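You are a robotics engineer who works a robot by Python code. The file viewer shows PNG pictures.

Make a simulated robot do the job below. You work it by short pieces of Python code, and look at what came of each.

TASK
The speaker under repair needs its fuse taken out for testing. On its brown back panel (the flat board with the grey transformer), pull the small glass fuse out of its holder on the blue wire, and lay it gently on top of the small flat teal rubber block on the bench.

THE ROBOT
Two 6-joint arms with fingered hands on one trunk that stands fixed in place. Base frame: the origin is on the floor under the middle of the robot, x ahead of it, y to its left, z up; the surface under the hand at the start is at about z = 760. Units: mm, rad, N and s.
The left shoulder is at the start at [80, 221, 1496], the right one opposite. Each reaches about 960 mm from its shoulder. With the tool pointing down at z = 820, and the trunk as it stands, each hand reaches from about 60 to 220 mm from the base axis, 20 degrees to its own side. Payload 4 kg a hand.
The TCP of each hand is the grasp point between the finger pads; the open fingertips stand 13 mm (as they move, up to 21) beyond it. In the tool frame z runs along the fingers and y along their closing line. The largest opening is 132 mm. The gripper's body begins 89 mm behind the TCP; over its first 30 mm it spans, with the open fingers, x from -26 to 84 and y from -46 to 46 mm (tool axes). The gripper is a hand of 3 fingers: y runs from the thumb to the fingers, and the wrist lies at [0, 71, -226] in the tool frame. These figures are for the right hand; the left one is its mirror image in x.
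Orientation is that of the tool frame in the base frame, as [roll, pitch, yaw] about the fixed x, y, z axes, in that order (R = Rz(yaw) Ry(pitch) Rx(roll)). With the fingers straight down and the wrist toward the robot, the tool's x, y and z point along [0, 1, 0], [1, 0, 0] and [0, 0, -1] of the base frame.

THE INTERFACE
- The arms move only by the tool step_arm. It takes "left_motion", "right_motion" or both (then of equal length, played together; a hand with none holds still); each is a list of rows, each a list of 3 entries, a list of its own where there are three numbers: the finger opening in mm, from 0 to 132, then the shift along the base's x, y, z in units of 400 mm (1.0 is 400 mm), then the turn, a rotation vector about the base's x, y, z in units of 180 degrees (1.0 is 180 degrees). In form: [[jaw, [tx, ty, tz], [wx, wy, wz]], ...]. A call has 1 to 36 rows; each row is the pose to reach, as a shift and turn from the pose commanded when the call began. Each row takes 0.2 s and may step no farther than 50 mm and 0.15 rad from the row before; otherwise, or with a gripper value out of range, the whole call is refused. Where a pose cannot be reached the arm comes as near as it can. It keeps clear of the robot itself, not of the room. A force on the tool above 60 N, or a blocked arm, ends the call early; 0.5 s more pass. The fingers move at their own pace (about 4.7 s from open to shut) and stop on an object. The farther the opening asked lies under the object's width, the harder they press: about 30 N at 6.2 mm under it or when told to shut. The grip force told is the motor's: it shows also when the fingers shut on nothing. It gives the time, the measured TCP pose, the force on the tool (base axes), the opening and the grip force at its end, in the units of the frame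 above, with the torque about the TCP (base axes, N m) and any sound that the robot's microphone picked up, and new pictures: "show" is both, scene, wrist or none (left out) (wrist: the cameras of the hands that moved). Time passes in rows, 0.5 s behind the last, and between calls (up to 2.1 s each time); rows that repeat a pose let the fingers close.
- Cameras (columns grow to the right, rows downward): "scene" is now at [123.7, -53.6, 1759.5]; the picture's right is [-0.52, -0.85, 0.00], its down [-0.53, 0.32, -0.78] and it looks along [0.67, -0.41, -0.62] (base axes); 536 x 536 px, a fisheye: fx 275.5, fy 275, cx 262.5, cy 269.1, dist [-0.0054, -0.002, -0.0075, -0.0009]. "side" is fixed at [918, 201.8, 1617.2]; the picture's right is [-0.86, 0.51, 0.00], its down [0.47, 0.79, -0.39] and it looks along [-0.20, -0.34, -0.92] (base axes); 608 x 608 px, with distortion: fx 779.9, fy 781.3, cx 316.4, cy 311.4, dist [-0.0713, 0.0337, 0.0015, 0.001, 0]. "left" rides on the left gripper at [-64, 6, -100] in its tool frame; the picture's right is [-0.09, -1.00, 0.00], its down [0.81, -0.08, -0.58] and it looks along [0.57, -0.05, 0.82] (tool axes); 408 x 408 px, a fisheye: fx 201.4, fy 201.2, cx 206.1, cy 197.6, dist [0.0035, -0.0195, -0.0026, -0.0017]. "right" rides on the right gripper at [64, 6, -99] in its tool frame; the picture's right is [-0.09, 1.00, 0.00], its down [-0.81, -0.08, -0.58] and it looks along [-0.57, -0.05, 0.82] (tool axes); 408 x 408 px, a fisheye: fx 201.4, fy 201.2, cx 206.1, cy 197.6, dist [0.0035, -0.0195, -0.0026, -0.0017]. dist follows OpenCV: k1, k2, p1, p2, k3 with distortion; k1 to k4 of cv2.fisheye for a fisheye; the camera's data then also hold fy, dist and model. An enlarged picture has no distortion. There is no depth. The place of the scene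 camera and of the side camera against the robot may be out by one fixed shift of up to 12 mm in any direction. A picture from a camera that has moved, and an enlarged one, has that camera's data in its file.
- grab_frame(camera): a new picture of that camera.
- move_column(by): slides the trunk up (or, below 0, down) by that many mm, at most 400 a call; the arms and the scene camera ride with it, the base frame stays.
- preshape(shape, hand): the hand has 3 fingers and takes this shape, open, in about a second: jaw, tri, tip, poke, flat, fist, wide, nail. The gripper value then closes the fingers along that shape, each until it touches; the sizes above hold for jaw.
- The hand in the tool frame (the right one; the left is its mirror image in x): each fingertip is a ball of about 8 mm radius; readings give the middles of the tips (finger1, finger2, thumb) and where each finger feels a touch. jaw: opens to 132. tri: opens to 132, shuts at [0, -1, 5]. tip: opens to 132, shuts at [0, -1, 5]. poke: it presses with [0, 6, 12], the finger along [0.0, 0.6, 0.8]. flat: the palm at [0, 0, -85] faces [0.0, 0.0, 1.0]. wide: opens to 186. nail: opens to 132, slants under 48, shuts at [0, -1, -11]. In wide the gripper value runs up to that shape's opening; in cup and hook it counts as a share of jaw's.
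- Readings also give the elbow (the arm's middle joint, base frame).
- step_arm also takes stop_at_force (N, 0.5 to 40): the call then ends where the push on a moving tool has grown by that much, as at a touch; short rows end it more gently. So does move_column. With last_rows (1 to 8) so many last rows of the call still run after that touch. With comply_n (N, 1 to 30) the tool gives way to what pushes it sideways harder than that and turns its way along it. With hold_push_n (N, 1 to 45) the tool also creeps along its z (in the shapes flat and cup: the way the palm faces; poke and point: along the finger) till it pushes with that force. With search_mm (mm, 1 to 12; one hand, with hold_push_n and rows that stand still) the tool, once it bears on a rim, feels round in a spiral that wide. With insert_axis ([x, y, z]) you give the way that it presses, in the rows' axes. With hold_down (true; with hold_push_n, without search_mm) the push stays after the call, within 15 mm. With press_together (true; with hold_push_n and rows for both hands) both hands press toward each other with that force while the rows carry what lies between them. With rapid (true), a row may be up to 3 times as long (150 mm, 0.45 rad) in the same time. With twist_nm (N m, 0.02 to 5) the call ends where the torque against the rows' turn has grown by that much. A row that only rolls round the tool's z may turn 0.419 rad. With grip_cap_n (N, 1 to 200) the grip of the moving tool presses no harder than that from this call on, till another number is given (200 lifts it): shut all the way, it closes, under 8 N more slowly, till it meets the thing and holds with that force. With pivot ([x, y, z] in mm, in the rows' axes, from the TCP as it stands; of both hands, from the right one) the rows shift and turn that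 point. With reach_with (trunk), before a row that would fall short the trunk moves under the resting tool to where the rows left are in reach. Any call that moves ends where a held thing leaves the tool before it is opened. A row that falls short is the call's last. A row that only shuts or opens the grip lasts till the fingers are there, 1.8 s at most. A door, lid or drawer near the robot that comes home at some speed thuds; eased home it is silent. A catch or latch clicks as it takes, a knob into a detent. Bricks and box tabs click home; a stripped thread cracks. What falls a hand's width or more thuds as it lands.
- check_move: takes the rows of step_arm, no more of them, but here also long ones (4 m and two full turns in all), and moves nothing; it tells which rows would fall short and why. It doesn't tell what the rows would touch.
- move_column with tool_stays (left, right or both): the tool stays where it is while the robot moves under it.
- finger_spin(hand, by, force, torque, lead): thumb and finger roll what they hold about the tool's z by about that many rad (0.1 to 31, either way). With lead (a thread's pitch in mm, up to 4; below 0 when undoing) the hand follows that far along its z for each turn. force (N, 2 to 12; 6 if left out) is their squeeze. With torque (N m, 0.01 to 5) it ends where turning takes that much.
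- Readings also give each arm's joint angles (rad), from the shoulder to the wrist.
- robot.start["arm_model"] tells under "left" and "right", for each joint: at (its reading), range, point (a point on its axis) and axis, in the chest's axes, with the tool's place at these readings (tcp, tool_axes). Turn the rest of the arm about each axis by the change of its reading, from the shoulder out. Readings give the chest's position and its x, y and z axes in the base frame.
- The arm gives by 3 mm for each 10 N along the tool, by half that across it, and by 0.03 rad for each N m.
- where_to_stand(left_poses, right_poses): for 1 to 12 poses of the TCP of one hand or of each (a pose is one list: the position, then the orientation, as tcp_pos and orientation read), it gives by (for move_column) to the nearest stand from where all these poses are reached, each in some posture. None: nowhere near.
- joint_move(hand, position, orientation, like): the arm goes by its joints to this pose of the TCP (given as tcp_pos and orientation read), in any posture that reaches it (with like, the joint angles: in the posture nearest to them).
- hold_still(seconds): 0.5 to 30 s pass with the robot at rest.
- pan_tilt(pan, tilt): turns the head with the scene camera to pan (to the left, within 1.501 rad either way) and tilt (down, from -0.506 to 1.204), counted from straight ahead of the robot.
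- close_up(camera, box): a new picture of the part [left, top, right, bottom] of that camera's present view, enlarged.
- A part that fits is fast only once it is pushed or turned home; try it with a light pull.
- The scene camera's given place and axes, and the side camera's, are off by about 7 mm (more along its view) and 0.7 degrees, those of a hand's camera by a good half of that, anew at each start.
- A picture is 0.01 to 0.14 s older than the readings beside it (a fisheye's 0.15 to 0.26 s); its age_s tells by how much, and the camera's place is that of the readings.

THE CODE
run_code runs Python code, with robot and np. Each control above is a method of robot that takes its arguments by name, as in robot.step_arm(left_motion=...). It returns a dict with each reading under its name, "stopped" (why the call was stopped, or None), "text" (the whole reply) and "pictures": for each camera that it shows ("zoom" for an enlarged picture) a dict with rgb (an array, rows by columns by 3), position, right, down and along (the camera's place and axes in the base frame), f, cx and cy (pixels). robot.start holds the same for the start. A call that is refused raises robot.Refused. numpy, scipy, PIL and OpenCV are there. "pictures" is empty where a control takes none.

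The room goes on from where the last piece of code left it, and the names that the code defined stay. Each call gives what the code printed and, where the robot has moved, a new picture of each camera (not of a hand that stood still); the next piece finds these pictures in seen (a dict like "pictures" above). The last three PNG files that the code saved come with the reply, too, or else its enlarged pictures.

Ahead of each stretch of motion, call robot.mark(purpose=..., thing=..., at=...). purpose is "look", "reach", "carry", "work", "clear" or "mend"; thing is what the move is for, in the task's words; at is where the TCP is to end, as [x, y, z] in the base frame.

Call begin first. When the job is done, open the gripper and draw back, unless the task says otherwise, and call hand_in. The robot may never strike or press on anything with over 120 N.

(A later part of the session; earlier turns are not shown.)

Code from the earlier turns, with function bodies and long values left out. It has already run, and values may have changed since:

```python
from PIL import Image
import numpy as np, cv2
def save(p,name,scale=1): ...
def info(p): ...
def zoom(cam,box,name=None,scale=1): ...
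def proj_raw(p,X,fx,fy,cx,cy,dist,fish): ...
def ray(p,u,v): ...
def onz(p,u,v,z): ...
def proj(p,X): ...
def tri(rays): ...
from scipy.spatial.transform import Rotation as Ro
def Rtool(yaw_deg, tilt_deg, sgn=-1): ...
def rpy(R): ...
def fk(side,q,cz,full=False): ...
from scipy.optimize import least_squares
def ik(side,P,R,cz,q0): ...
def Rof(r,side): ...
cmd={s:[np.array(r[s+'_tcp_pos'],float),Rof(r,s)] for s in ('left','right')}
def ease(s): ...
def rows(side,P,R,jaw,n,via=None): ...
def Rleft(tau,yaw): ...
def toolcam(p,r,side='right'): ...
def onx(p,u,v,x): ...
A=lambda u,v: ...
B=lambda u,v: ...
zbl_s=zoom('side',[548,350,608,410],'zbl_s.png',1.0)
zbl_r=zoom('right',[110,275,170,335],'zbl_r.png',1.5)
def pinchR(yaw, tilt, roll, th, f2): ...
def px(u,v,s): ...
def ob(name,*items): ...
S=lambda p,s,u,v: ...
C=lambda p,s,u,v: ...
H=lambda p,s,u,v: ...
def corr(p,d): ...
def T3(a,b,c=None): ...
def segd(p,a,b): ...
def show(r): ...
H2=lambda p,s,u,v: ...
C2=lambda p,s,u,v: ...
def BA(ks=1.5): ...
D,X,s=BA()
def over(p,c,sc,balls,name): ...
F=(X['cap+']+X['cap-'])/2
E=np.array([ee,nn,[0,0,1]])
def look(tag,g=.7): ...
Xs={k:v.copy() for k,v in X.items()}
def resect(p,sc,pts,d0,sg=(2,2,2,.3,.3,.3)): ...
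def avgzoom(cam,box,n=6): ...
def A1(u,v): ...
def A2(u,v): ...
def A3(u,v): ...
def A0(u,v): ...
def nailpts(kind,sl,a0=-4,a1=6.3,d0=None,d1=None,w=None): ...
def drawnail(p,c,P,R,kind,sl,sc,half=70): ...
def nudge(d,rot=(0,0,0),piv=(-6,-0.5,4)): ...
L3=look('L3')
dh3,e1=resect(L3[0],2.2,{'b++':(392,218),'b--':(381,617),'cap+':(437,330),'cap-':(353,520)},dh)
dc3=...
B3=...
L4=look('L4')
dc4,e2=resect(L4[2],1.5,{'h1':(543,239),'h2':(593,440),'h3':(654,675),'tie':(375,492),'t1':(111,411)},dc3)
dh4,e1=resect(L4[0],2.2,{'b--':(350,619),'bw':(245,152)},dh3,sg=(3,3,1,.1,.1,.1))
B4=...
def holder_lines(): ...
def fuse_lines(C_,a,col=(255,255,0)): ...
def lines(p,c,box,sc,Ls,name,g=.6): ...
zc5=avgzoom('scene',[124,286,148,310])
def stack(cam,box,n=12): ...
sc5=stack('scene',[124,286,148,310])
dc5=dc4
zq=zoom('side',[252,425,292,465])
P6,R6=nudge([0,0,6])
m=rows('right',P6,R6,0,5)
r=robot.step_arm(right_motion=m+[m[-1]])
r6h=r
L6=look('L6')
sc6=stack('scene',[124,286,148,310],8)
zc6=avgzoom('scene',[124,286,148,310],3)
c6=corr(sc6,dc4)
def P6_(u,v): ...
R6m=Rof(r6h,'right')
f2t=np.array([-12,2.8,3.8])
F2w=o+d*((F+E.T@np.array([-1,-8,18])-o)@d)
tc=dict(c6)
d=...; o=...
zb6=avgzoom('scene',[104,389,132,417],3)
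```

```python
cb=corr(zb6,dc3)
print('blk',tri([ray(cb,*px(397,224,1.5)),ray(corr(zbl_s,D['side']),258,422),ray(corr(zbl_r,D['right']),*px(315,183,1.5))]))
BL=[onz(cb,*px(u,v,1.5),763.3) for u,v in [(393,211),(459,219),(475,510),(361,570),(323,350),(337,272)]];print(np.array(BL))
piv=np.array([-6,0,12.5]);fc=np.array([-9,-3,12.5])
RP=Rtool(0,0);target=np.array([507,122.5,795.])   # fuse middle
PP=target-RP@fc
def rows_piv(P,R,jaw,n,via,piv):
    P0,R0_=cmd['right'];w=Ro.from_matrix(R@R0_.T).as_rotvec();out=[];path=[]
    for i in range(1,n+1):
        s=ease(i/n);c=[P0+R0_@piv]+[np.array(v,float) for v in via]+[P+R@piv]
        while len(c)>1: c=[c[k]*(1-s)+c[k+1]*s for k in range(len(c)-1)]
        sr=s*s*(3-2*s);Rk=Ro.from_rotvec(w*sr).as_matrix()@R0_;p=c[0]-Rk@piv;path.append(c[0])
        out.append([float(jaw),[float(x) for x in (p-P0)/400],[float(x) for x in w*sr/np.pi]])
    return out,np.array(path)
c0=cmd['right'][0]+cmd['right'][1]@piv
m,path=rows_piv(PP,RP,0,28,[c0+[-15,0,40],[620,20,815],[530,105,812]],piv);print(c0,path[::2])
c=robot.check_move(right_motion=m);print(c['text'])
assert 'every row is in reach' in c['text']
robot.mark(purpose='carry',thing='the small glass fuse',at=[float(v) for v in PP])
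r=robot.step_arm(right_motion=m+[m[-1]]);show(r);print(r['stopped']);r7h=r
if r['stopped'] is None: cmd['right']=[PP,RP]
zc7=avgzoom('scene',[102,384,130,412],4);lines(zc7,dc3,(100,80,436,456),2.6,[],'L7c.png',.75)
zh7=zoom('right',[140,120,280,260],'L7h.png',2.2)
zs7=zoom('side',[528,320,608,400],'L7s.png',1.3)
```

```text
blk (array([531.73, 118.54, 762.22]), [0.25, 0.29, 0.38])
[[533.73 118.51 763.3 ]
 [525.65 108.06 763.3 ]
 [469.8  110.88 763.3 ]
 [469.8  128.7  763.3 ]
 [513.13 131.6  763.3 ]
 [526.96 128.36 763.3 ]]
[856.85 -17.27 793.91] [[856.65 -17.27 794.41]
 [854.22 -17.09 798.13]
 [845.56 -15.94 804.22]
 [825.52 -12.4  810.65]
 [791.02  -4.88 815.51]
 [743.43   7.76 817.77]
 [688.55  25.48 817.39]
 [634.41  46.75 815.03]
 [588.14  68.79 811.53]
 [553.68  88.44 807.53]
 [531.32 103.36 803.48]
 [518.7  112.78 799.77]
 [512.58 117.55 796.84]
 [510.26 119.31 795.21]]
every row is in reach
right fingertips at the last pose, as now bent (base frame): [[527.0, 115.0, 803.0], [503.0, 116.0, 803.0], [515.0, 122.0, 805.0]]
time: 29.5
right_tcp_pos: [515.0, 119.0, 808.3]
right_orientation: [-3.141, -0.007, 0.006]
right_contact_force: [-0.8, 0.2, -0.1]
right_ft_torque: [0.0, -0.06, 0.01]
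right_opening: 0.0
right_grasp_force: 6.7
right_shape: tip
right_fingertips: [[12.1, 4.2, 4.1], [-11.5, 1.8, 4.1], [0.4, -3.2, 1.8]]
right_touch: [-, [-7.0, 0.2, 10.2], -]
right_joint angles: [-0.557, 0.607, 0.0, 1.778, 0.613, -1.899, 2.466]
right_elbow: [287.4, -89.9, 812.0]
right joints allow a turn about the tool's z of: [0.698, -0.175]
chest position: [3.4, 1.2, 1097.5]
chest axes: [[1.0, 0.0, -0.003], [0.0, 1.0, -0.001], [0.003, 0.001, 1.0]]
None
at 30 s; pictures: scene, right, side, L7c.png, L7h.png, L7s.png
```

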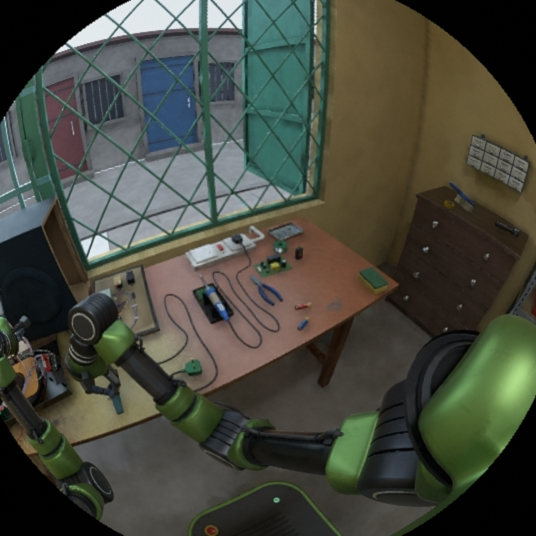

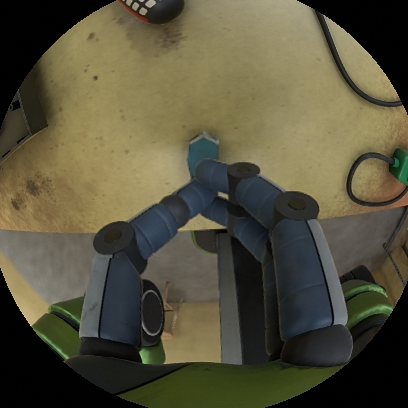

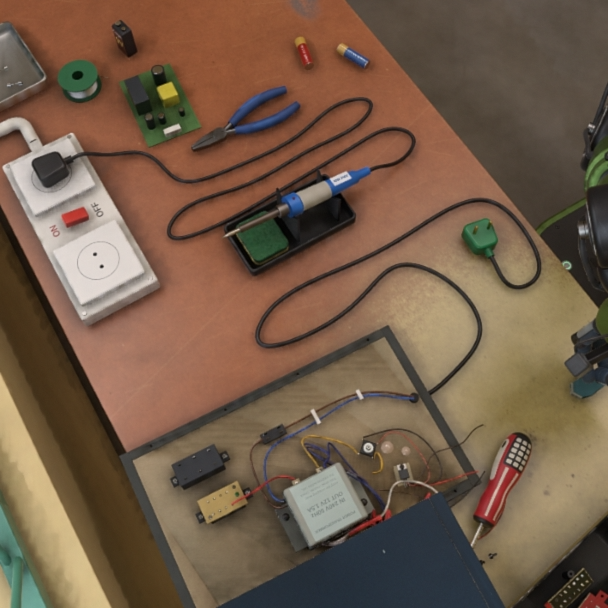

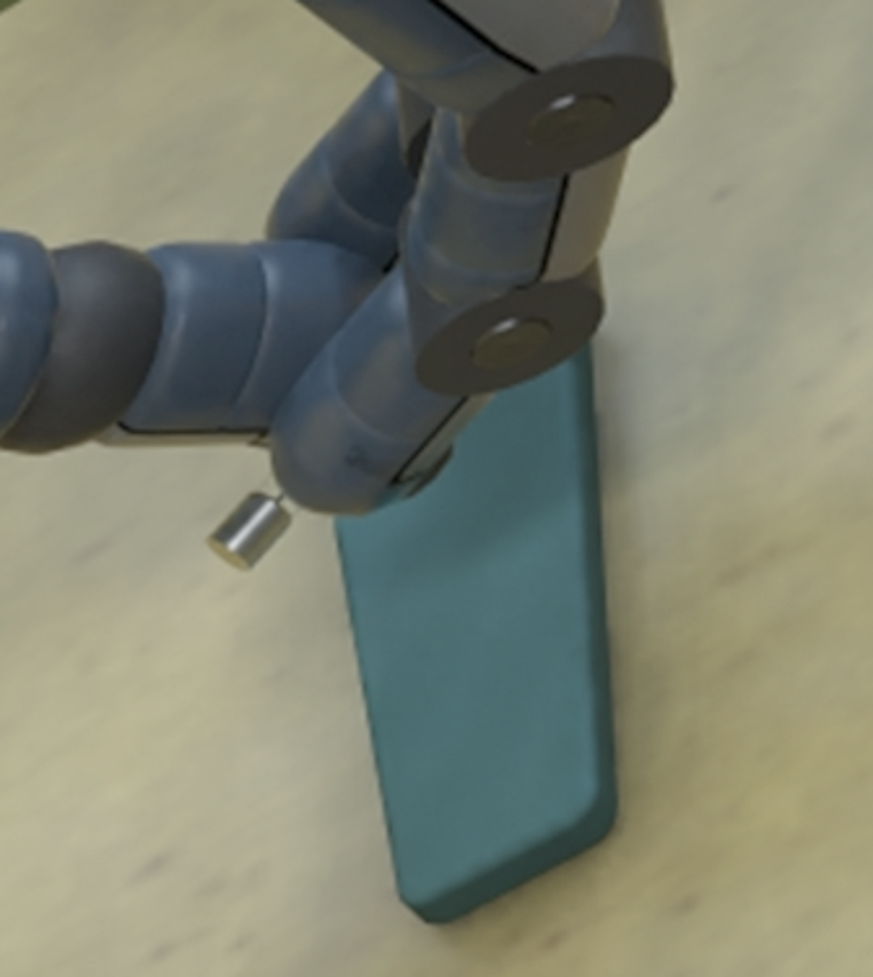

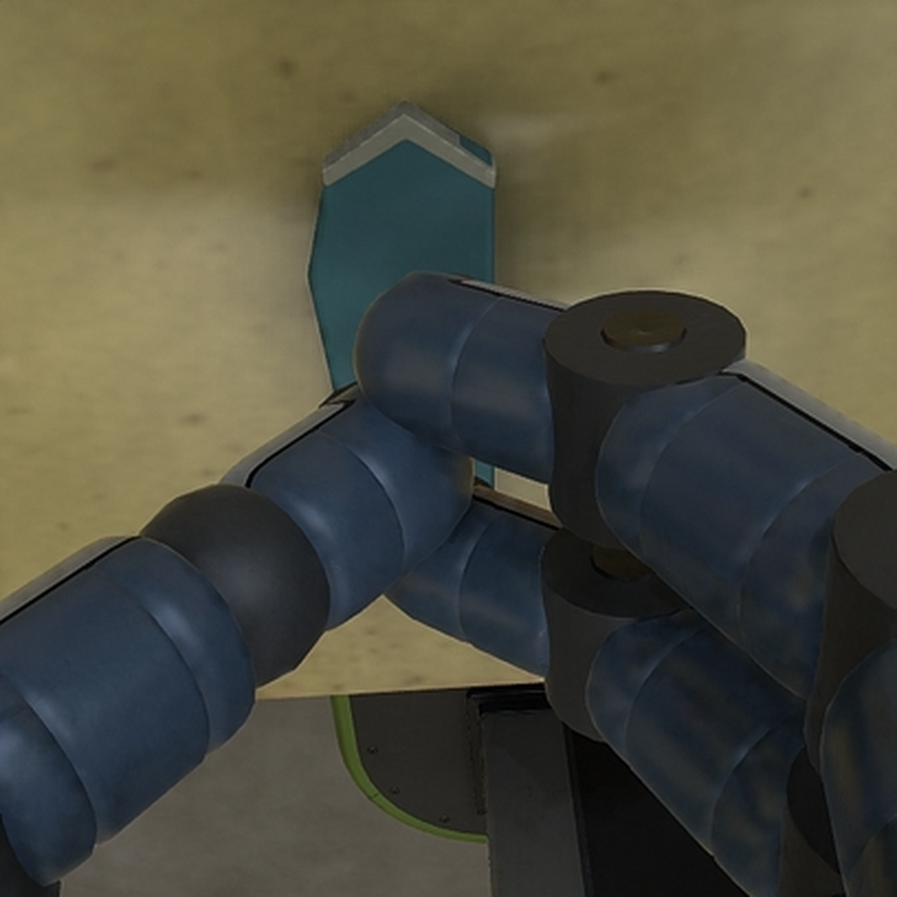

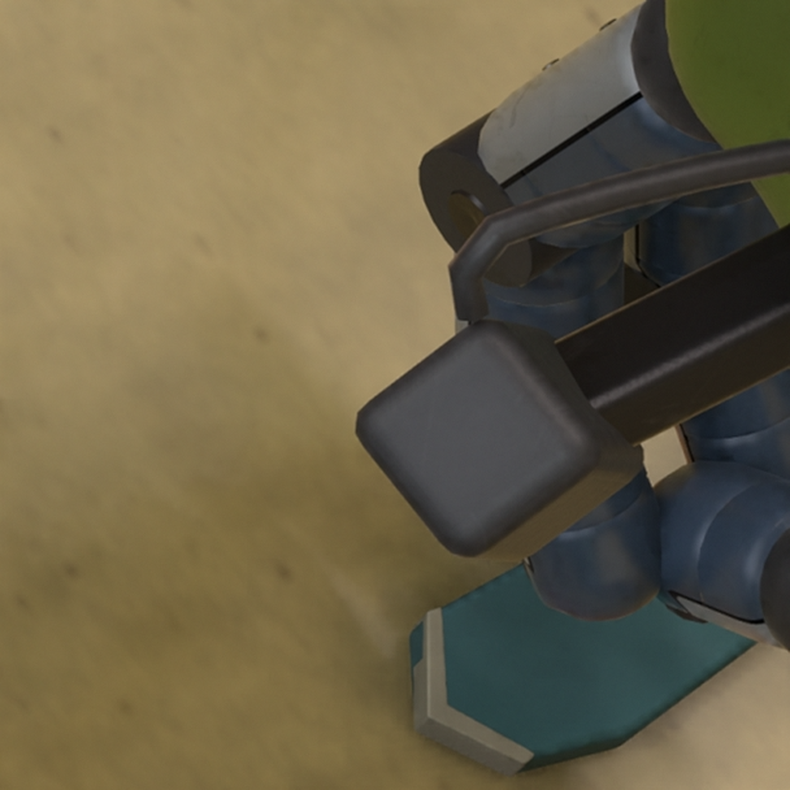

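```python
sc7=stack('scene',[102,384,130,412],10)
box7=(660,880,1140,1280);lines(sc7,dc3,box7,2.2,[],'o1.png',.75)
def P7_(u,v): a,b=px(u,v,2.6);return a+100,b+80
# register this scene view on the block corners
Xs['k3']=BL[2];Xs['k4']=BL[3]
dc7,e=resect(dict(zc7,cx=zc7['cx']-100,cy=zc7['cy']-80),2.6,{'k3':(598,801),'k4':(401,903)},dc3,sg=(3,3,1,.1,.1,.05));print(dc7-dc3,e)
c7=corr(zc7,dc7);R7=Rof(r7h,'right')
Xs['k0']=onz(cb,*px(397,224,1.5),763.3);Xs['k1']=onz(cb,*px(457,228,1.5),763.3);Xs['k5']=BL[4];Xs['k6']=onz(cb,*px(342,275,1.5),763.3)
dh7,e=resect(zh7,2.2,{'k0':(405,138),'k1':(490,189),'k6':(325,187),'k5':(309,277)},dh3,sg=(3,3,4,.15,.15,.15));print(dh7,e)
h7=corr(zh7,dh7);s7=corr(zs7,D['side'])
print('k0 side',tri([ray(s7,*px(447,707,1.3)),ray(cb,*px(397,224,1.5))]))
F2w7=tri([ray(c7,*P7_(346,442)),ray(h7,*px(455,560,2.2))]);print('F2',F2w7, r7h['right_tcp_pos']+R7@f2t)
F1w7=tri([ray(c7,*P7_(340,240)),ray(h7,*px(444,359,2.2)),ray(s7,*px(596,552,1.3))]);print('F1',F1w7)
THw7=tri([ray(h7,*px(380,487,2.2)),ray(s7,*px(725,535,1.3))]);print('TH',THw7)
t7=dict(c7);t7['position']=R7.T@(c7['position']-F2w7[0])+f2t
for k in('right','down','along'):t7[k]=R7.T@c7[k]
Pe=tri([ray(tc,*P6_(307,572)),ray(t7,*P7_(229,553))]);Pb=tri([ray(tc,*P6_(327,452)),ray(t7,*P7_(268,510))]);print(Pe,Pb,Pb[0]-Pe[0])
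for nm,uv in (('end',(229,553)),('capback',(268,510))):
    o,d=ray(t7,*P7_(*uv));print(nm,d,[ (o+d*(z-o[2])/d[2]).round(1) for z in (9,11,13,15)])
```

```text
[ 0.08  0.08 -0.03 -0.   -0.   -0.  ] [ 0.06 -0.33 -0.05  0.33]
[ 0.32 -1.11  9.9   0.02  0.4   0.27] [-0.53  0.17 -0.45 -0.83  1.2  -0.48  0.15  4.96]
k0 side (array([531.9 , 118.46, 761.61]), [0.12, 0.12])
F2 (array([496.84, 116.96, 800.39]), [1.37, 1.37]) [503.04 116.13 804.41]
F1 (array([521.02, 116.33, 798.13]), [1.76, 1.55, 1.43])
TH (array([512.74, 122.36, 807.43]), [0.78, 0.78])
(array([-15.59, -10.87,   7.95]), [0.69, 0.69]) (array([-12.95,  -7.26,   8.03]), [0.56, 0.56]) [2.64 3.61 0.08]
end [ 0.53 -0.26  0.81] [array([-14.2, -10.9,   9. ]), array([-12.9, -11.6,  11. ]), array([-11.6, -12.2,  13. ]), array([-10.3, -12.9,  15. ])]
capback [ 0.53 -0.26  0.81] [array([-11.8,  -7.3,   9. ]), array([-10.4,  -8. ,  11. ]), array([-9.1, -8.6, 13. ]), array([-7.8, -9.3, 15. ])]
at 30 s; pictures: o1.png
```

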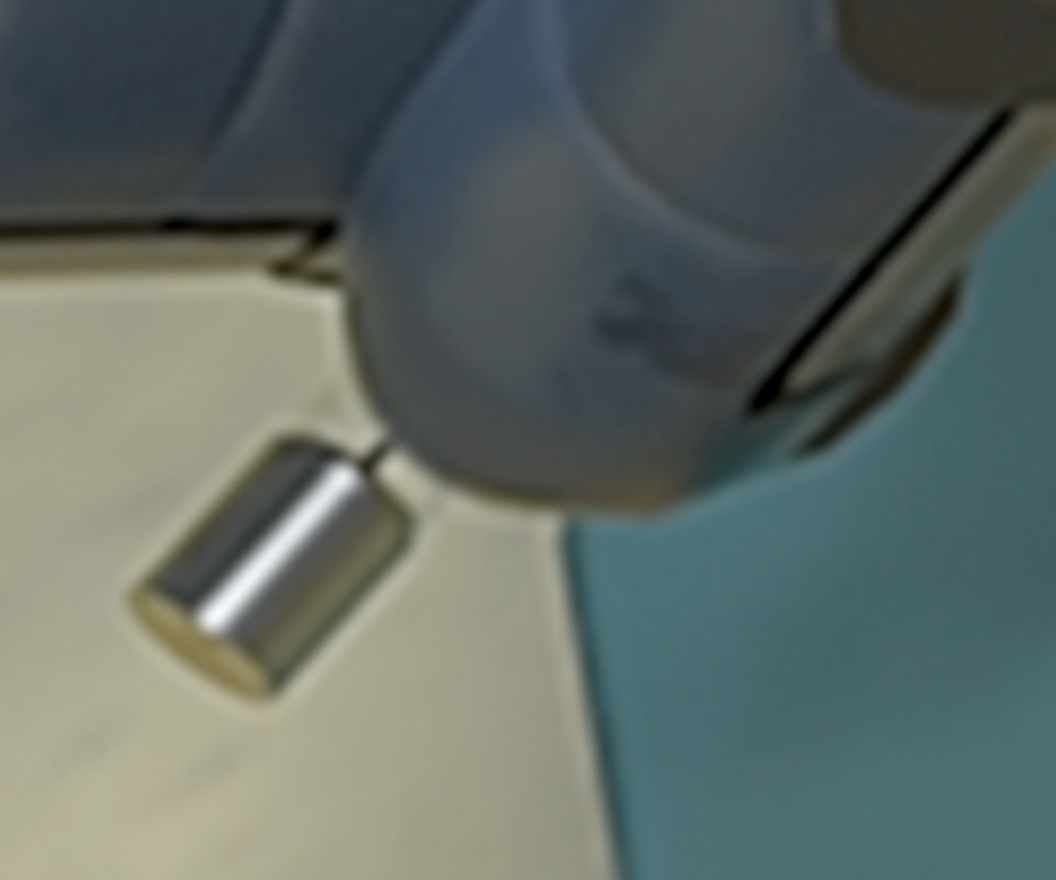

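```python
sB=corr(zbl_s,D['side'])
K={'k0':tri([ray(sB,258,422),ray(cb,*px(397,224,1.5))]),'k1':tri([ray(sB,252,328),ray(cb,*px(457,228,1.5))]),'k6':tri([ray(sB,346,473),ray(cb,*px(342,275,1.5))])};print(K)
for k in K: Xs[k]=K[k][0]
ch4=corr(L4[0],dh4);ch3=corr(L3[0],dh3)
rng_={k:np.linalg.norm(B4[k][0]-ch4['position']) for k in B4};print(rng_,{k:np.linalg.norm(B3[k][0]-ch3['position']) for k in B3})
rng_['F2']=np.linalg.norm(B3['F2'][0]-ch3['position'])-0.8
hb={'F1':(440,213),'F2':(449,495),'TH':(353,388)}   # in L6 hand zoom (2.2x)
def balls_from(cam):
    q=dict(cam,f=L6[0]['f'],cx=L6[0]['cx'],cy=L6[0]['cy'])
    return {k:q['position']+ray(q,*px(*hb[k],2.2))[1]*rng_[k] for k in hb}
def fit_hand(zh,sc,kp,oth,d0):
    def f(d):
        c=corr(zh,d);Bw=balls_from(c);res=list((d-d0)/np.array([5,5,5,.25,.25,.25]))
        for n,uv in kp.items(): res+=list((proj(c,Xs[n])-px(*uv,sc))/1.5)
        for cam,n,uv in oth: res+=list((proj(cam,Bw[n])-uv)/2)
        return np.array(res)
    s=least_squares(f,d0,loss='soft_l1');return s.x,s.fun[6:],balls_from(corr(zh,s.x))
dh7,e,B7=fit_hand(zh7,2.2,{'k0':(405,138),'k1':(490,189),'k6':(325,187)},[(c7,'F2',P7_(346,442)),(c7,'F1',P7_(340,240)),(s7,'F1',px(596,552,1.3)),(s7,'TH',px(725,535,1.3))],dh3)
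print(dh7,e,B7)
zt_=np.mean([K[k][0][2] for k in K]);print('block top',zt_)
BL=[onz(cb,*px(u,v,1.5),zt_) for u,v in [(393,211),(459,219),(475,510),(361,570),(323,350),(337,272)]];print(np.array(BL))
Bs=[(B7['F1'],8),(B7['F2'],8),(B7['TH'],8.8)]+[(b,.3) for b in BL]
over(zh7,dh7,2.2,Bs,'o1.png');over(zs7,'side',1.3,Bs,'o2.png');over(zc7,dc7,2.6,Bs,'o3.png');Image.open('o3.png').crop((260,208,1133,1185)).save('o3.png')
fcw=B7['F2']+R7@(np.array([-8.8,-3.2,11.3])-f2t);print('fuse centre',fcw)
```

```text
{'k0': (array([531.73, 118.4 , 761.86]), [0.11, 0.11]), 'k1': (array([525.12, 109.  , 761.7 ]), [0.01, 0.01]), 'k6': (array([526.96, 128.22, 761.66]), [0.11, 0.11])}
{'F1': np.float64(112.38142545023761), 'F2': np.float64(125.01959991560153), 'TH': np.float64(116.01700799127597)} {'F1': np.float64(114.88835567413149), 'F2': np.float64(125.39090426231223), 'TH': np.float64(119.35230681377577)}
[-0.51 -2.8  12.37  0.17  0.43  0.4 ] [ 0.32 -0.23  0.32 -1.01  0.44 -0.67  5.37 -0.91  5.44 -1.44  1.32 -0.03 -1.05  3.55] {'F1': array([521.31, 116.09, 796.38]), 'F2': array([498.54, 117.22, 796.35]), 'TH': array([510.13, 122.89, 799.05])}
block top 761.7407787462688
[[534.81 118.97 761.74]
 [526.7  108.49 761.74]
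 [470.71 111.31 761.74]
 [470.71 129.19 761.74]
 [514.15 132.1  761.74]
 [528.02 128.85 761.74]]
fuse centre [501.76 123.25 788.87]
at 30 s; pictures: o1.png, o2.png, o3.png
```

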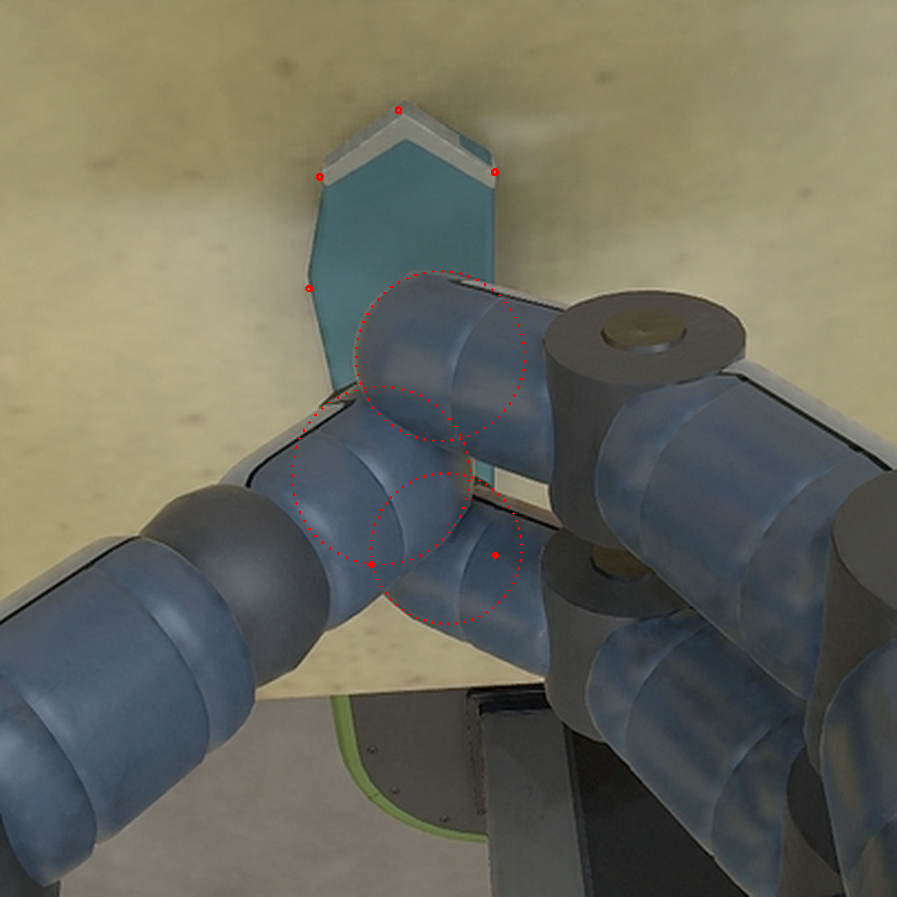

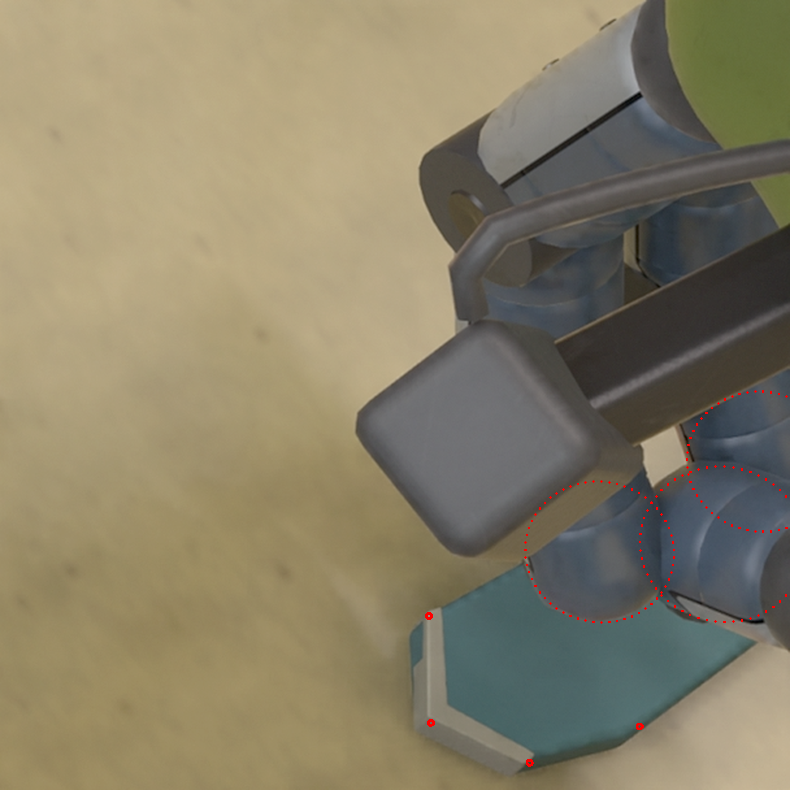

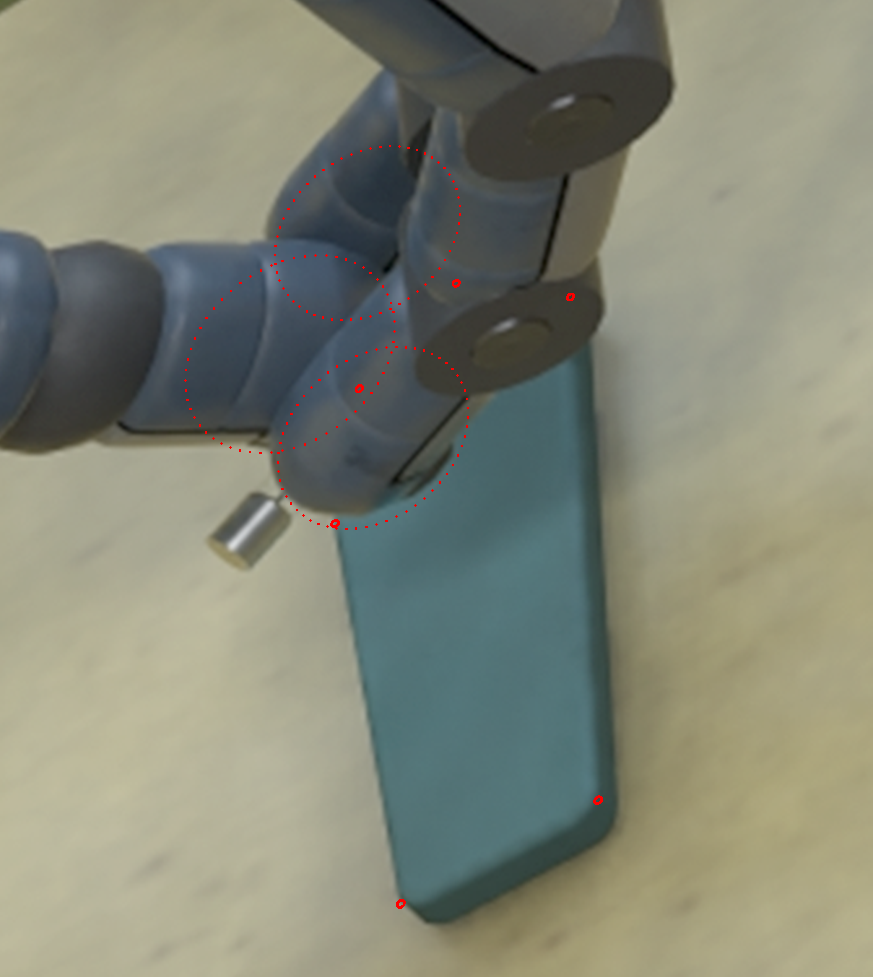

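```python
def rd(cam,uv,P): o,d=ray(cam,*uv);return np.linalg.norm(np.cross(P-o,d))
rad={'F1':7.9,'F2':7.9,'TH':8.7}
def fit_hand(zh,sc,kp,oth,d0):
    def f(d):
        c=corr(zh,d);Bw=balls_from(c);res=list((d-d0)/np.array([5,5,5,.25,.25,.25]))
        for n,uv in kp.items(): res+=list((proj(c,Xs[n])-px(*uv,sc))/1.5)
        for cam,n,uv in oth: res.append((rd(cam,uv,Bw[n])-rad[n])/.3)
        return np.array(res)
    s=least_squares(f,d0,loss='soft_l1');return s.x,s.fun[6:],balls_from(corr(zh,s.x))
o7=[(c7,'F2',P7_(*p)) for p in [(273,430),(274,472),(298,504),(335,514),(372,511)]]+[(c7,'F1',P7_(*p)) for p in [(268,235),(280,193)]]
o7+=[(s7,'F1',px(*p,1.3)) for p in [(545,597),(575,615),(605,620),(640,606)]]+[(s7,'TH',px(*p,1.3)) for p in [(660,483),(690,465)]]
dh7,e,B7=fit_hand(zh7,2.2,{'k0':(405,138),'k1':(490,189),'k6':(325,187)},o7,dh3);print(dh7,e,B7)
def ball1(cam,pts,P0,r_=7.9):
    v=P0-cam['position'];v/=np.linalg.norm(v)
    s=least_squares(lambda P:np.r_[[rd(cam,p,P)-r_ for p in pts],(P-P0)@v],P0);return s.x,s.fun
Fa,e=ball1(c7,[o[2] for o in o7[:5]],B7['F2']);print(Fa,e)
Fb,e=ball1(c6,[P6_(*p) for p in [(315,295),(365,352),(440,383),(520,392),(610,378),(665,345)]],F2w);print(E@(Fb-F),e)
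tc['position']=R6m.T@(c6['position']-Fb)+f2t;t7['position']=R7.T@(c7['position']-Fa)+f2t
Pe=tri([ray(tc,*P6_(307,572)),ray(t7,*P7_(229,553))]);Pb=tri([ray(tc,*P6_(327,452)),ray(t7,*P7_(268,510))]);print(Pe,Pb,Pb[0]-Pe[0])
for nm,uv in (('end',(229,553)),('capback',(268,510))):
    o,d=ray(t7,*P7_(*uv));print(nm,d,[ (o+d*(z-o[2])/d[2]).round(1) for z in (9,11,13,15)])
```

```text
[-0.35 -2.51 10.5   0.13  0.38  0.4 ] [ 0.23  0.25 -0.11 -0.75  0.68 -0.4   0.33  0.67  0.9   0.5   1.07  0.56  1.02  0.46  0.07  0.26 -0.9   1.97  1.92] {'F1': array([522.05, 115.96, 798.12]), 'F2': array([499.28, 117.1 , 798.11]), 'TH': array([510.87, 122.76, 800.81])}
[499.1  117.28 798.04] [ 0.02  0.01  0.02 -0.11  0.1  -0.  ]
[-2.11 -7.21 16.71] [-0.07  0.11 -0.03 -0.06  0.08 -0.05  0.  ]
(array([-15.36, -11.47,   8.82]), [0.33, 0.33]) (array([-12.7 ,  -7.86,   8.92]), [0.2, 0.2]) [2.66 3.62 0.1 ]
end [ 0.53 -0.26  0.81] [array([-14.9, -11.4,   9. ]), array([-13.6, -12.1,  11. ]), array([-12.3, -12.7,  13. ]), array([-11. , -13.4,  15. ])]
capback [ 0.53 -0.26  0.81] [array([-12.4,  -7.8,   9. ]), array([-11.1,  -8.4,  11. ]), array([-9.8, -9.1, 13. ]), array([-8.5, -9.7, 15. ])]
at 30 s; pictures: none, as the robot has not moved
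```

```python
P8=cmd['right'][0]+[1.0,-3.0,-24.5]
robot.mark(purpose='carry',thing='the small glass fuse',at=[float(v) for v in P8+[0,0,-1.5]])
m=rows('right',P8,RP,0,10)
r=robot.step_arm(right_motion=m+[m[-1]],stop_at_force=2.5);show(r);print(r['stopped']);r8h=r
if r['stopped'] is None: cmd['right']=[P8,RP]
def look2(tag):
    zc=avgzoom('scene',[102,384,130,412],4);lines(zc,dc3,(100,80,436,456),2.6,[],tag+'c.png',.75)
    return zoom('right',[140,120,280,260],tag+'h.png',2.2),zoom('side',[528,320,608,400],tag+'s.png',1.3),zc
L8=look2('L8')
```

```text
time: 31.9
right_tcp_pos: [515.7, 117.3, 782.0]
right_orientation: [-3.141, -0.007, 0.006]
right_contact_force: [0.4, -0.3, 0.9]
right_ft_torque: [-0.01, -0.01, 0.01]
right_opening: 0.0
right_grasp_force: 6.6
right_shape: tip
right_fingertips: [[12.1, 4.2, 4.1], [-11.5, 1.8, 4.1], [0.4, -3.2, 1.8]]
right_touch: [-, [-6.6, 0.8, 11.0], -]
right_joint angles: [-0.552, 0.565, 0.0, 1.765, 0.606, -1.855, 2.431]
right_elbow: [275.4, -97.7, 803.3]
right joints allow a turn about the tool's z of: [0.698, -0.349]
chest position: [3.4, 1.2, 1097.5]
chest axes: [[1.0, 0.0, -0.0029], [0.0, 1.0, -0.001], [0.0029, 0.001, 1.0]]
None
at 32 s; pictures: scene, right, side, L8c.png, L8h.png, L8s.png
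```

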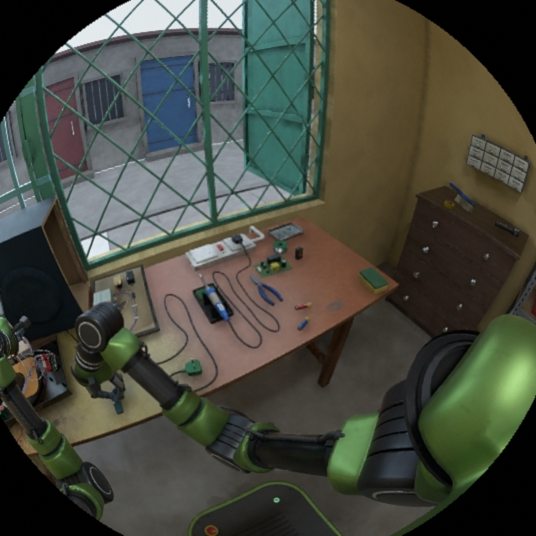

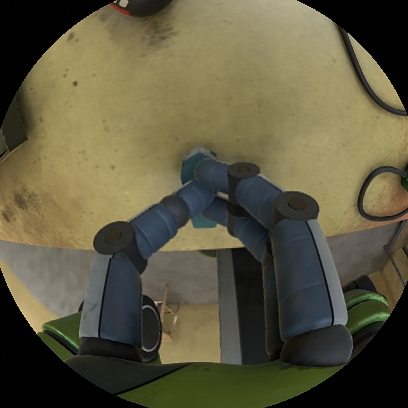

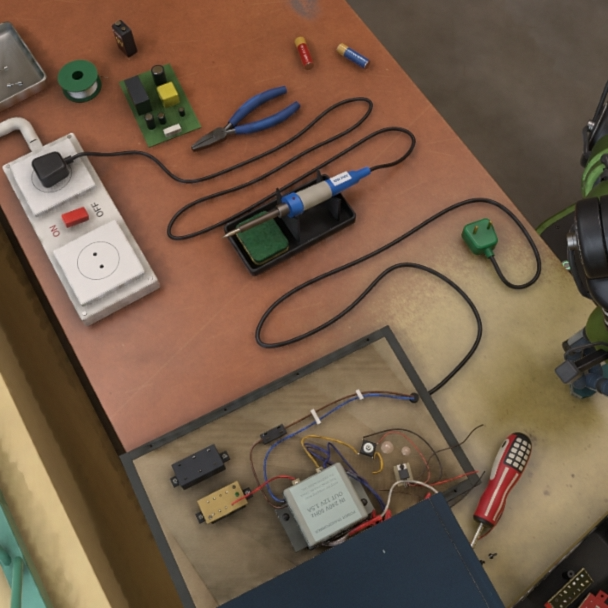

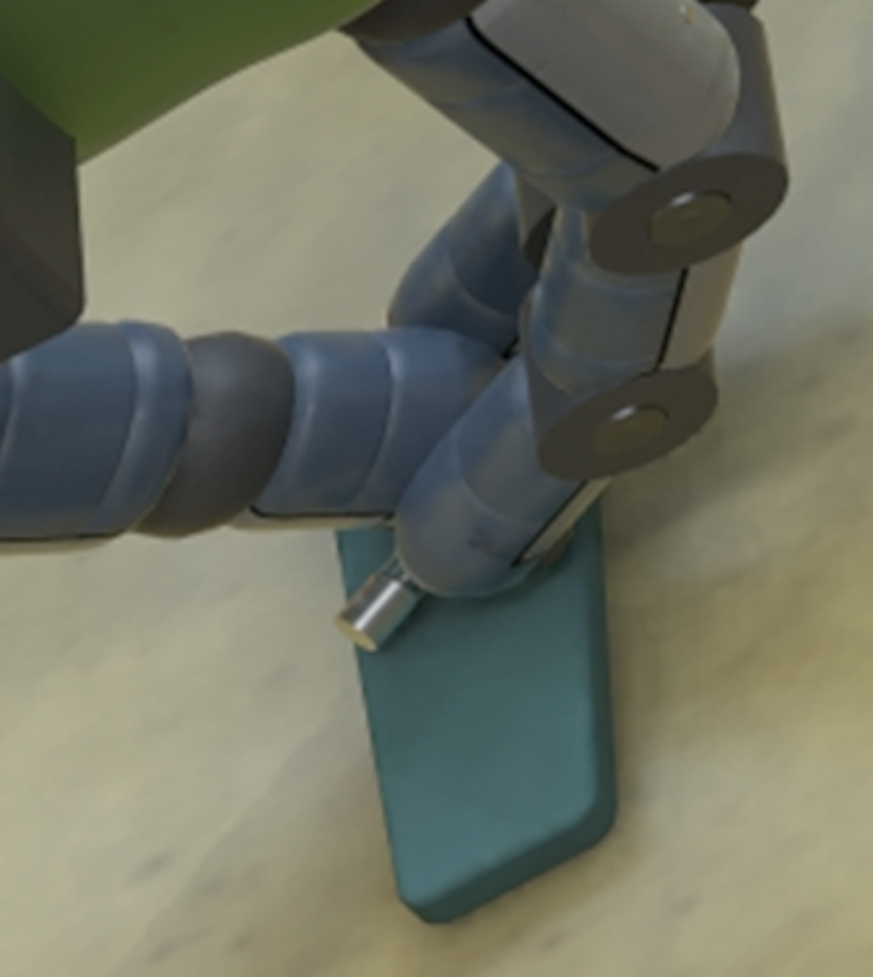

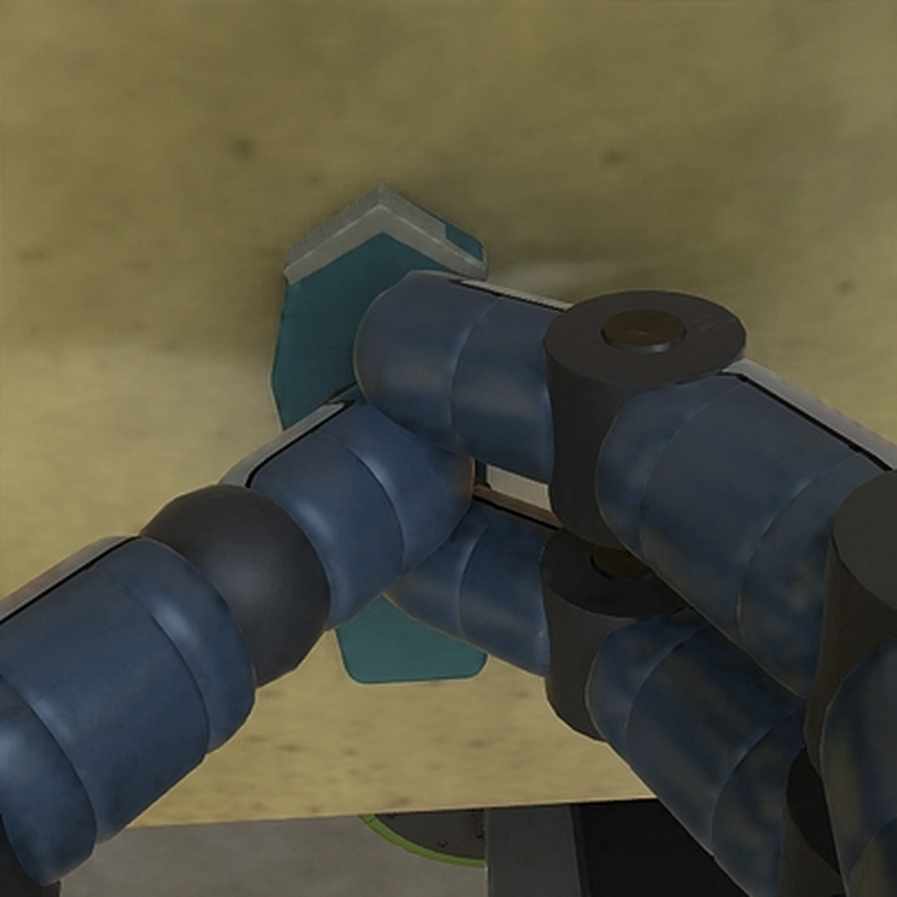

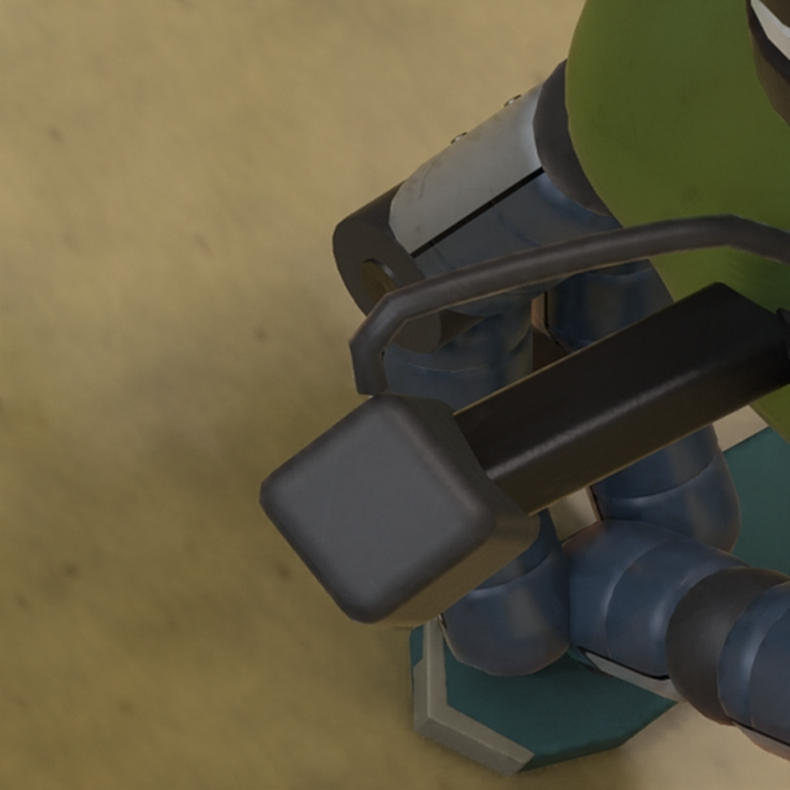

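```python
c8=corr(L8[2],dc7);s8=corr(L8[1],D['side'])
o8=[(c8,'F2',P7_(*p)) for p in [(397,513),(398,555),(422,588),(458,598)]]+[(c8,'F1',P7_(*p)) for p in [(389,320),(402,280)]]
o8+=[(s8,'F1',px(*p,1.3)) for p in [(459,655),(488,672),(518,675),(553,662)]]+[(s8,'F2',px(*p,1.3)) for p in [(740,518),(733,548)]]
dh8,e,B8=fit_hand(L8[0],2.2,{'k0':(383,231),'k6':(288,285)},o8,dh7);print(dh8,e,B8,B8['F2']-B7['F2'])
print('gap',B8['F2'][2]-10.3-zt_,'fuse centre',B8['F2']+R7@(np.array([-9.5,-3.6,10.1])-f2t),'near end',B8['F2']+R7@(np.array([-15.4,-11.5,8.8])-f2t))
```

```text
[-0.18 -2.48 11.52  0.16  0.37  0.53] [ 0.42  0.2   1.67 -0.29  0.24  0.63  1.25  1.26  0.62  0.75  0.43  0.05 -0.36 -0.68 -0.37 -0.83] {'F1': array([523.21, 113.79, 773.06]), 'F2': array([500.44, 114.99, 773.07]), 'TH': array([512.05, 120.62, 775.76])} [  1.16  -2.12 -25.04]
gap 1.0310190210831252 fuse centre [502.95 121.4  766.79] near end [496.99 129.27 768.06]
at 32 s; pictures: none, as the robot has not moved
```

```python
m=[[0.0,[0.0,-min(0.7,0.35*i)/400,-0.33*i/400],[0.0,0.0,0.0]] for i in range(1,7)]
r=robot.step_arm(right_motion=m+[m[-1]]*2,stop_at_force=1.8);show(r);print(r['stopped']);r9h=r
if r['stopped'] is None: cmd['right']=[P8+[0,-.7,-2],RP]
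else: cmd['right']=[np.array(r['right_tcp_pos'],float),RP]
L9=look2('L9')
```

```text
time: 33.7
right_tcp_pos: [514.9, 116.2, 781.7]
right_orientation: [-3.141, -0.007, 0.006]
right_contact_force: [-0.4, 0.3, -0.5]
right_mean force: [0.21, 0.11, -0.03]
right_ft_torque: [-0.01, 0.0, -0.02]
right_opening: 0.0
right_grasp_force: 6.6
right_shape: tip
right_fingertips: [[12.1, 4.2, 4.1], [-11.5, 1.8, 4.1], [0.4, -3.2, 1.8]]
right_touch: [-, [-7.6, 0.2, 10.8], -]
right_joint angles: [-0.552, 0.564, 0.0, 1.765, 0.606, -1.854, 2.428]
right_elbow: [276.1, -100.7, 803.9]
right joints allow a turn about the tool's z of: [0.698, -0.349]
chest position: [3.4, 1.2, 1097.5]
chest axes: [[1.0, 0.0, -0.0029], [0.0, 1.0, -0.001], [0.0029, 0.001, 1.0]]
None
at 34 s; pictures: scene, side, L9c.png, L9h.png, L9s.png
```

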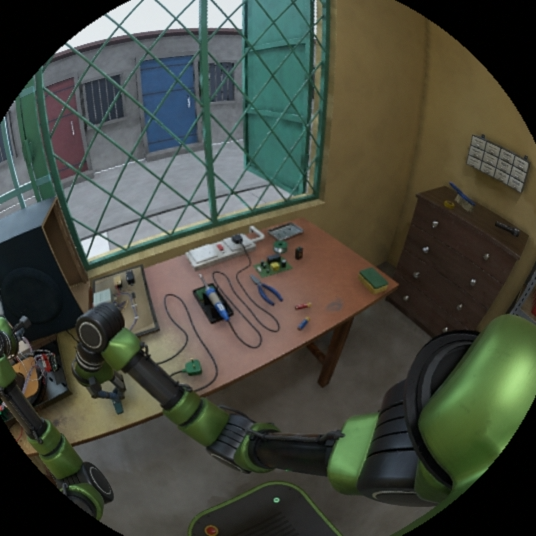

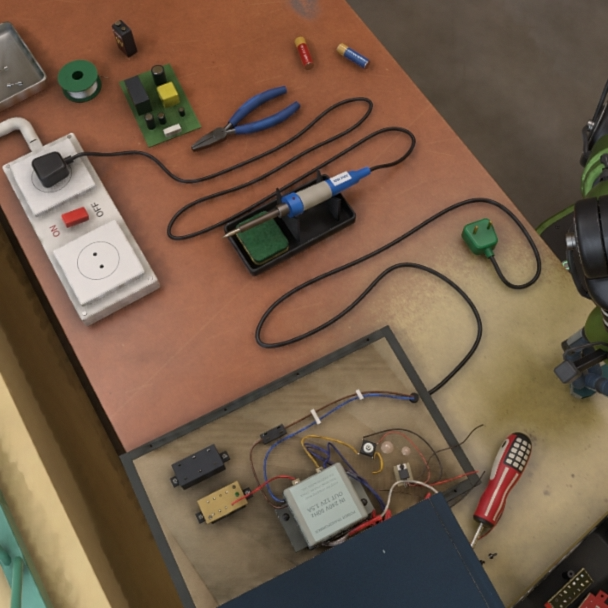

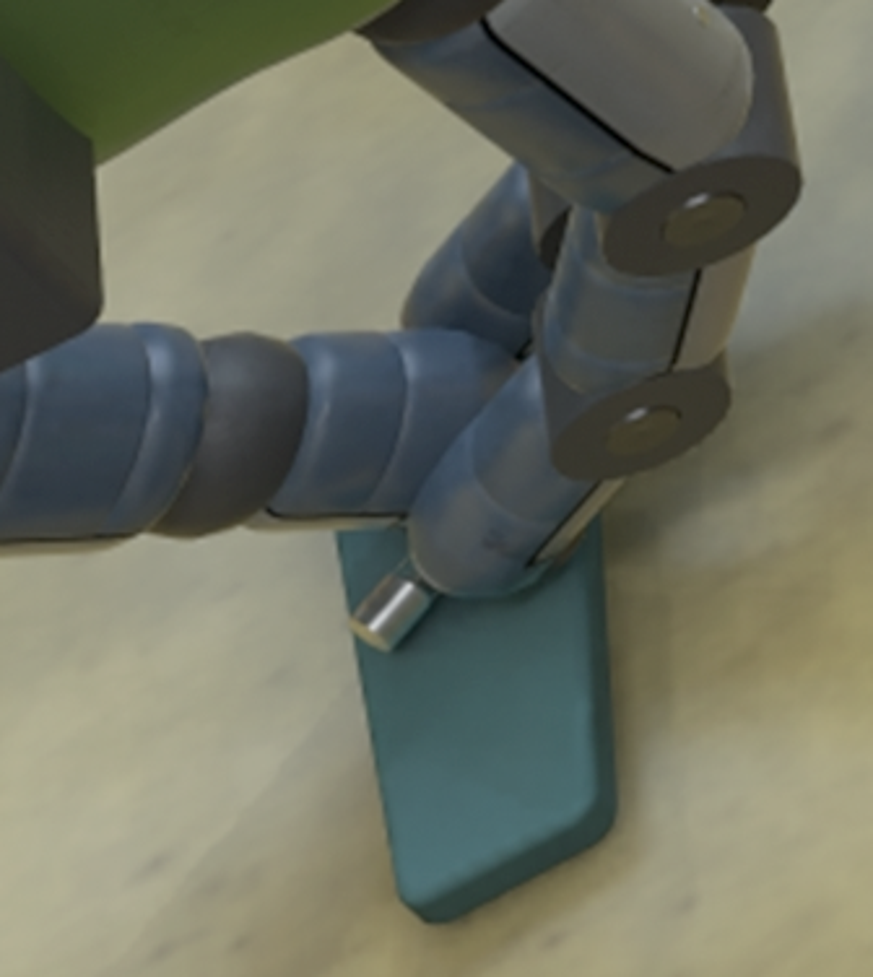

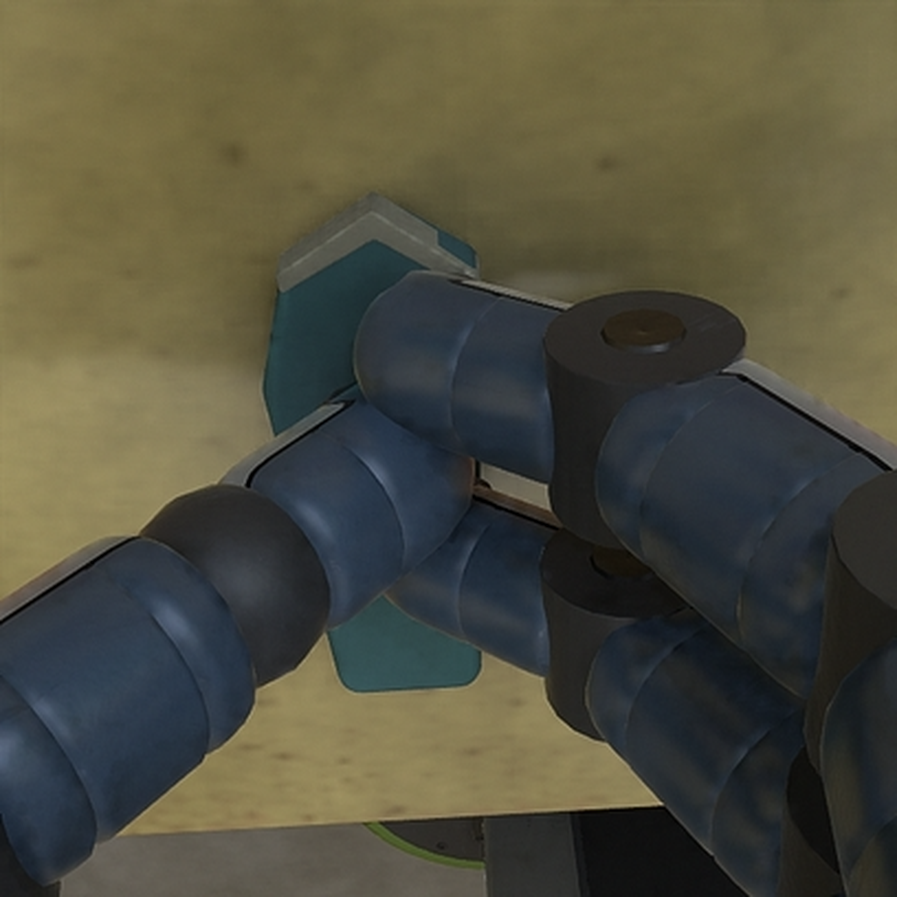

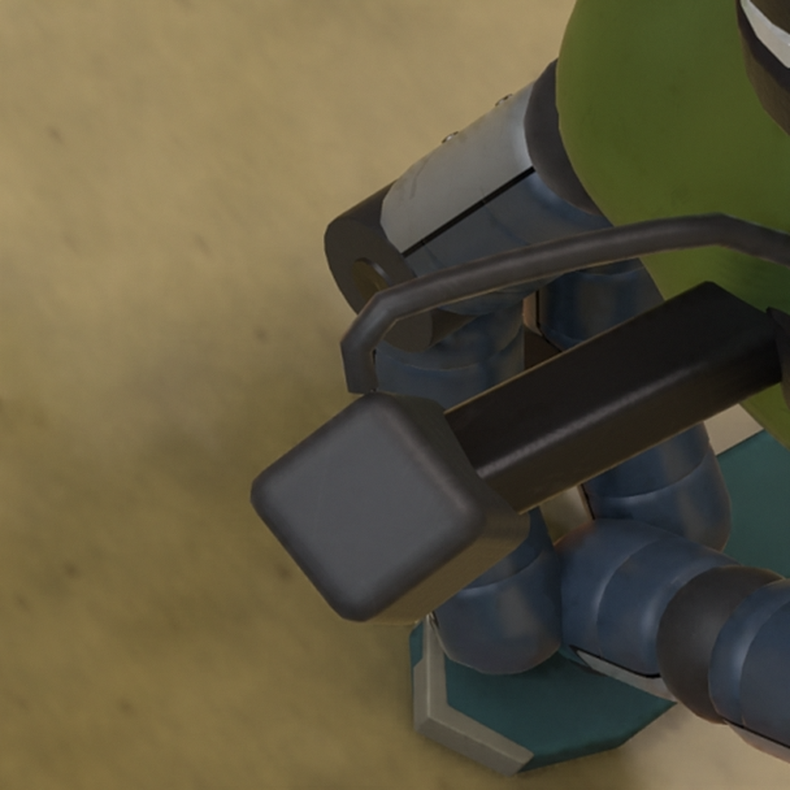

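```python
P10=cmd['right'][0]+[0,0,1.5]
robot.mark(purpose='clear',thing='the small glass fuse',at=[float(v) for v in P10])
m=[[4.0,[0.0,0.0,z/400],[0.0,0.0,0.0]] for z in (0.3,1.0,1.5,1.5)]
r=robot.step_arm(right_motion=m);show(r);print(r['stopped']);cmd['right']=[P10,RP]
L10=look2('L10')
```

```text
time: 35.7
right_tcp_pos: [516.3, 116.3, 782.9]
right_orientation: [-3.139, -0.007, 0.006]
right_contact_force: [-0.7, -0.8, 2.6]
right_ft_torque: [0.03, 0.0, 0.04]
right_opening: 2.9
right_grasp_force: 0.0
right_shape: tip
right_fingertips: [[12.4, 9.9, 6.3], [-11.9, 10.2, 5.3], [0.2, -12.0, 5.3]]
right_touch: [-, -, [-2.8, -12.5, 14.6]]
right_joint angles: [-0.55, 0.565, 0.0, 1.765, 0.607, -1.855, 2.429]
right_elbow: [279.0, -99.4, 799.9]
right joints allow a turn about the tool's z of: [0.698, -0.349]
chest position: [3.1, 1.1, 1097.6]
chest axes: [[1.0, 0.0, -0.0027], [0.0, 1.0, -0.0009], [0.0027, 0.0009, 1.0]]
None
at 36 s; pictures: scene, side, L10c.png, L10h.png, L10s.png
```

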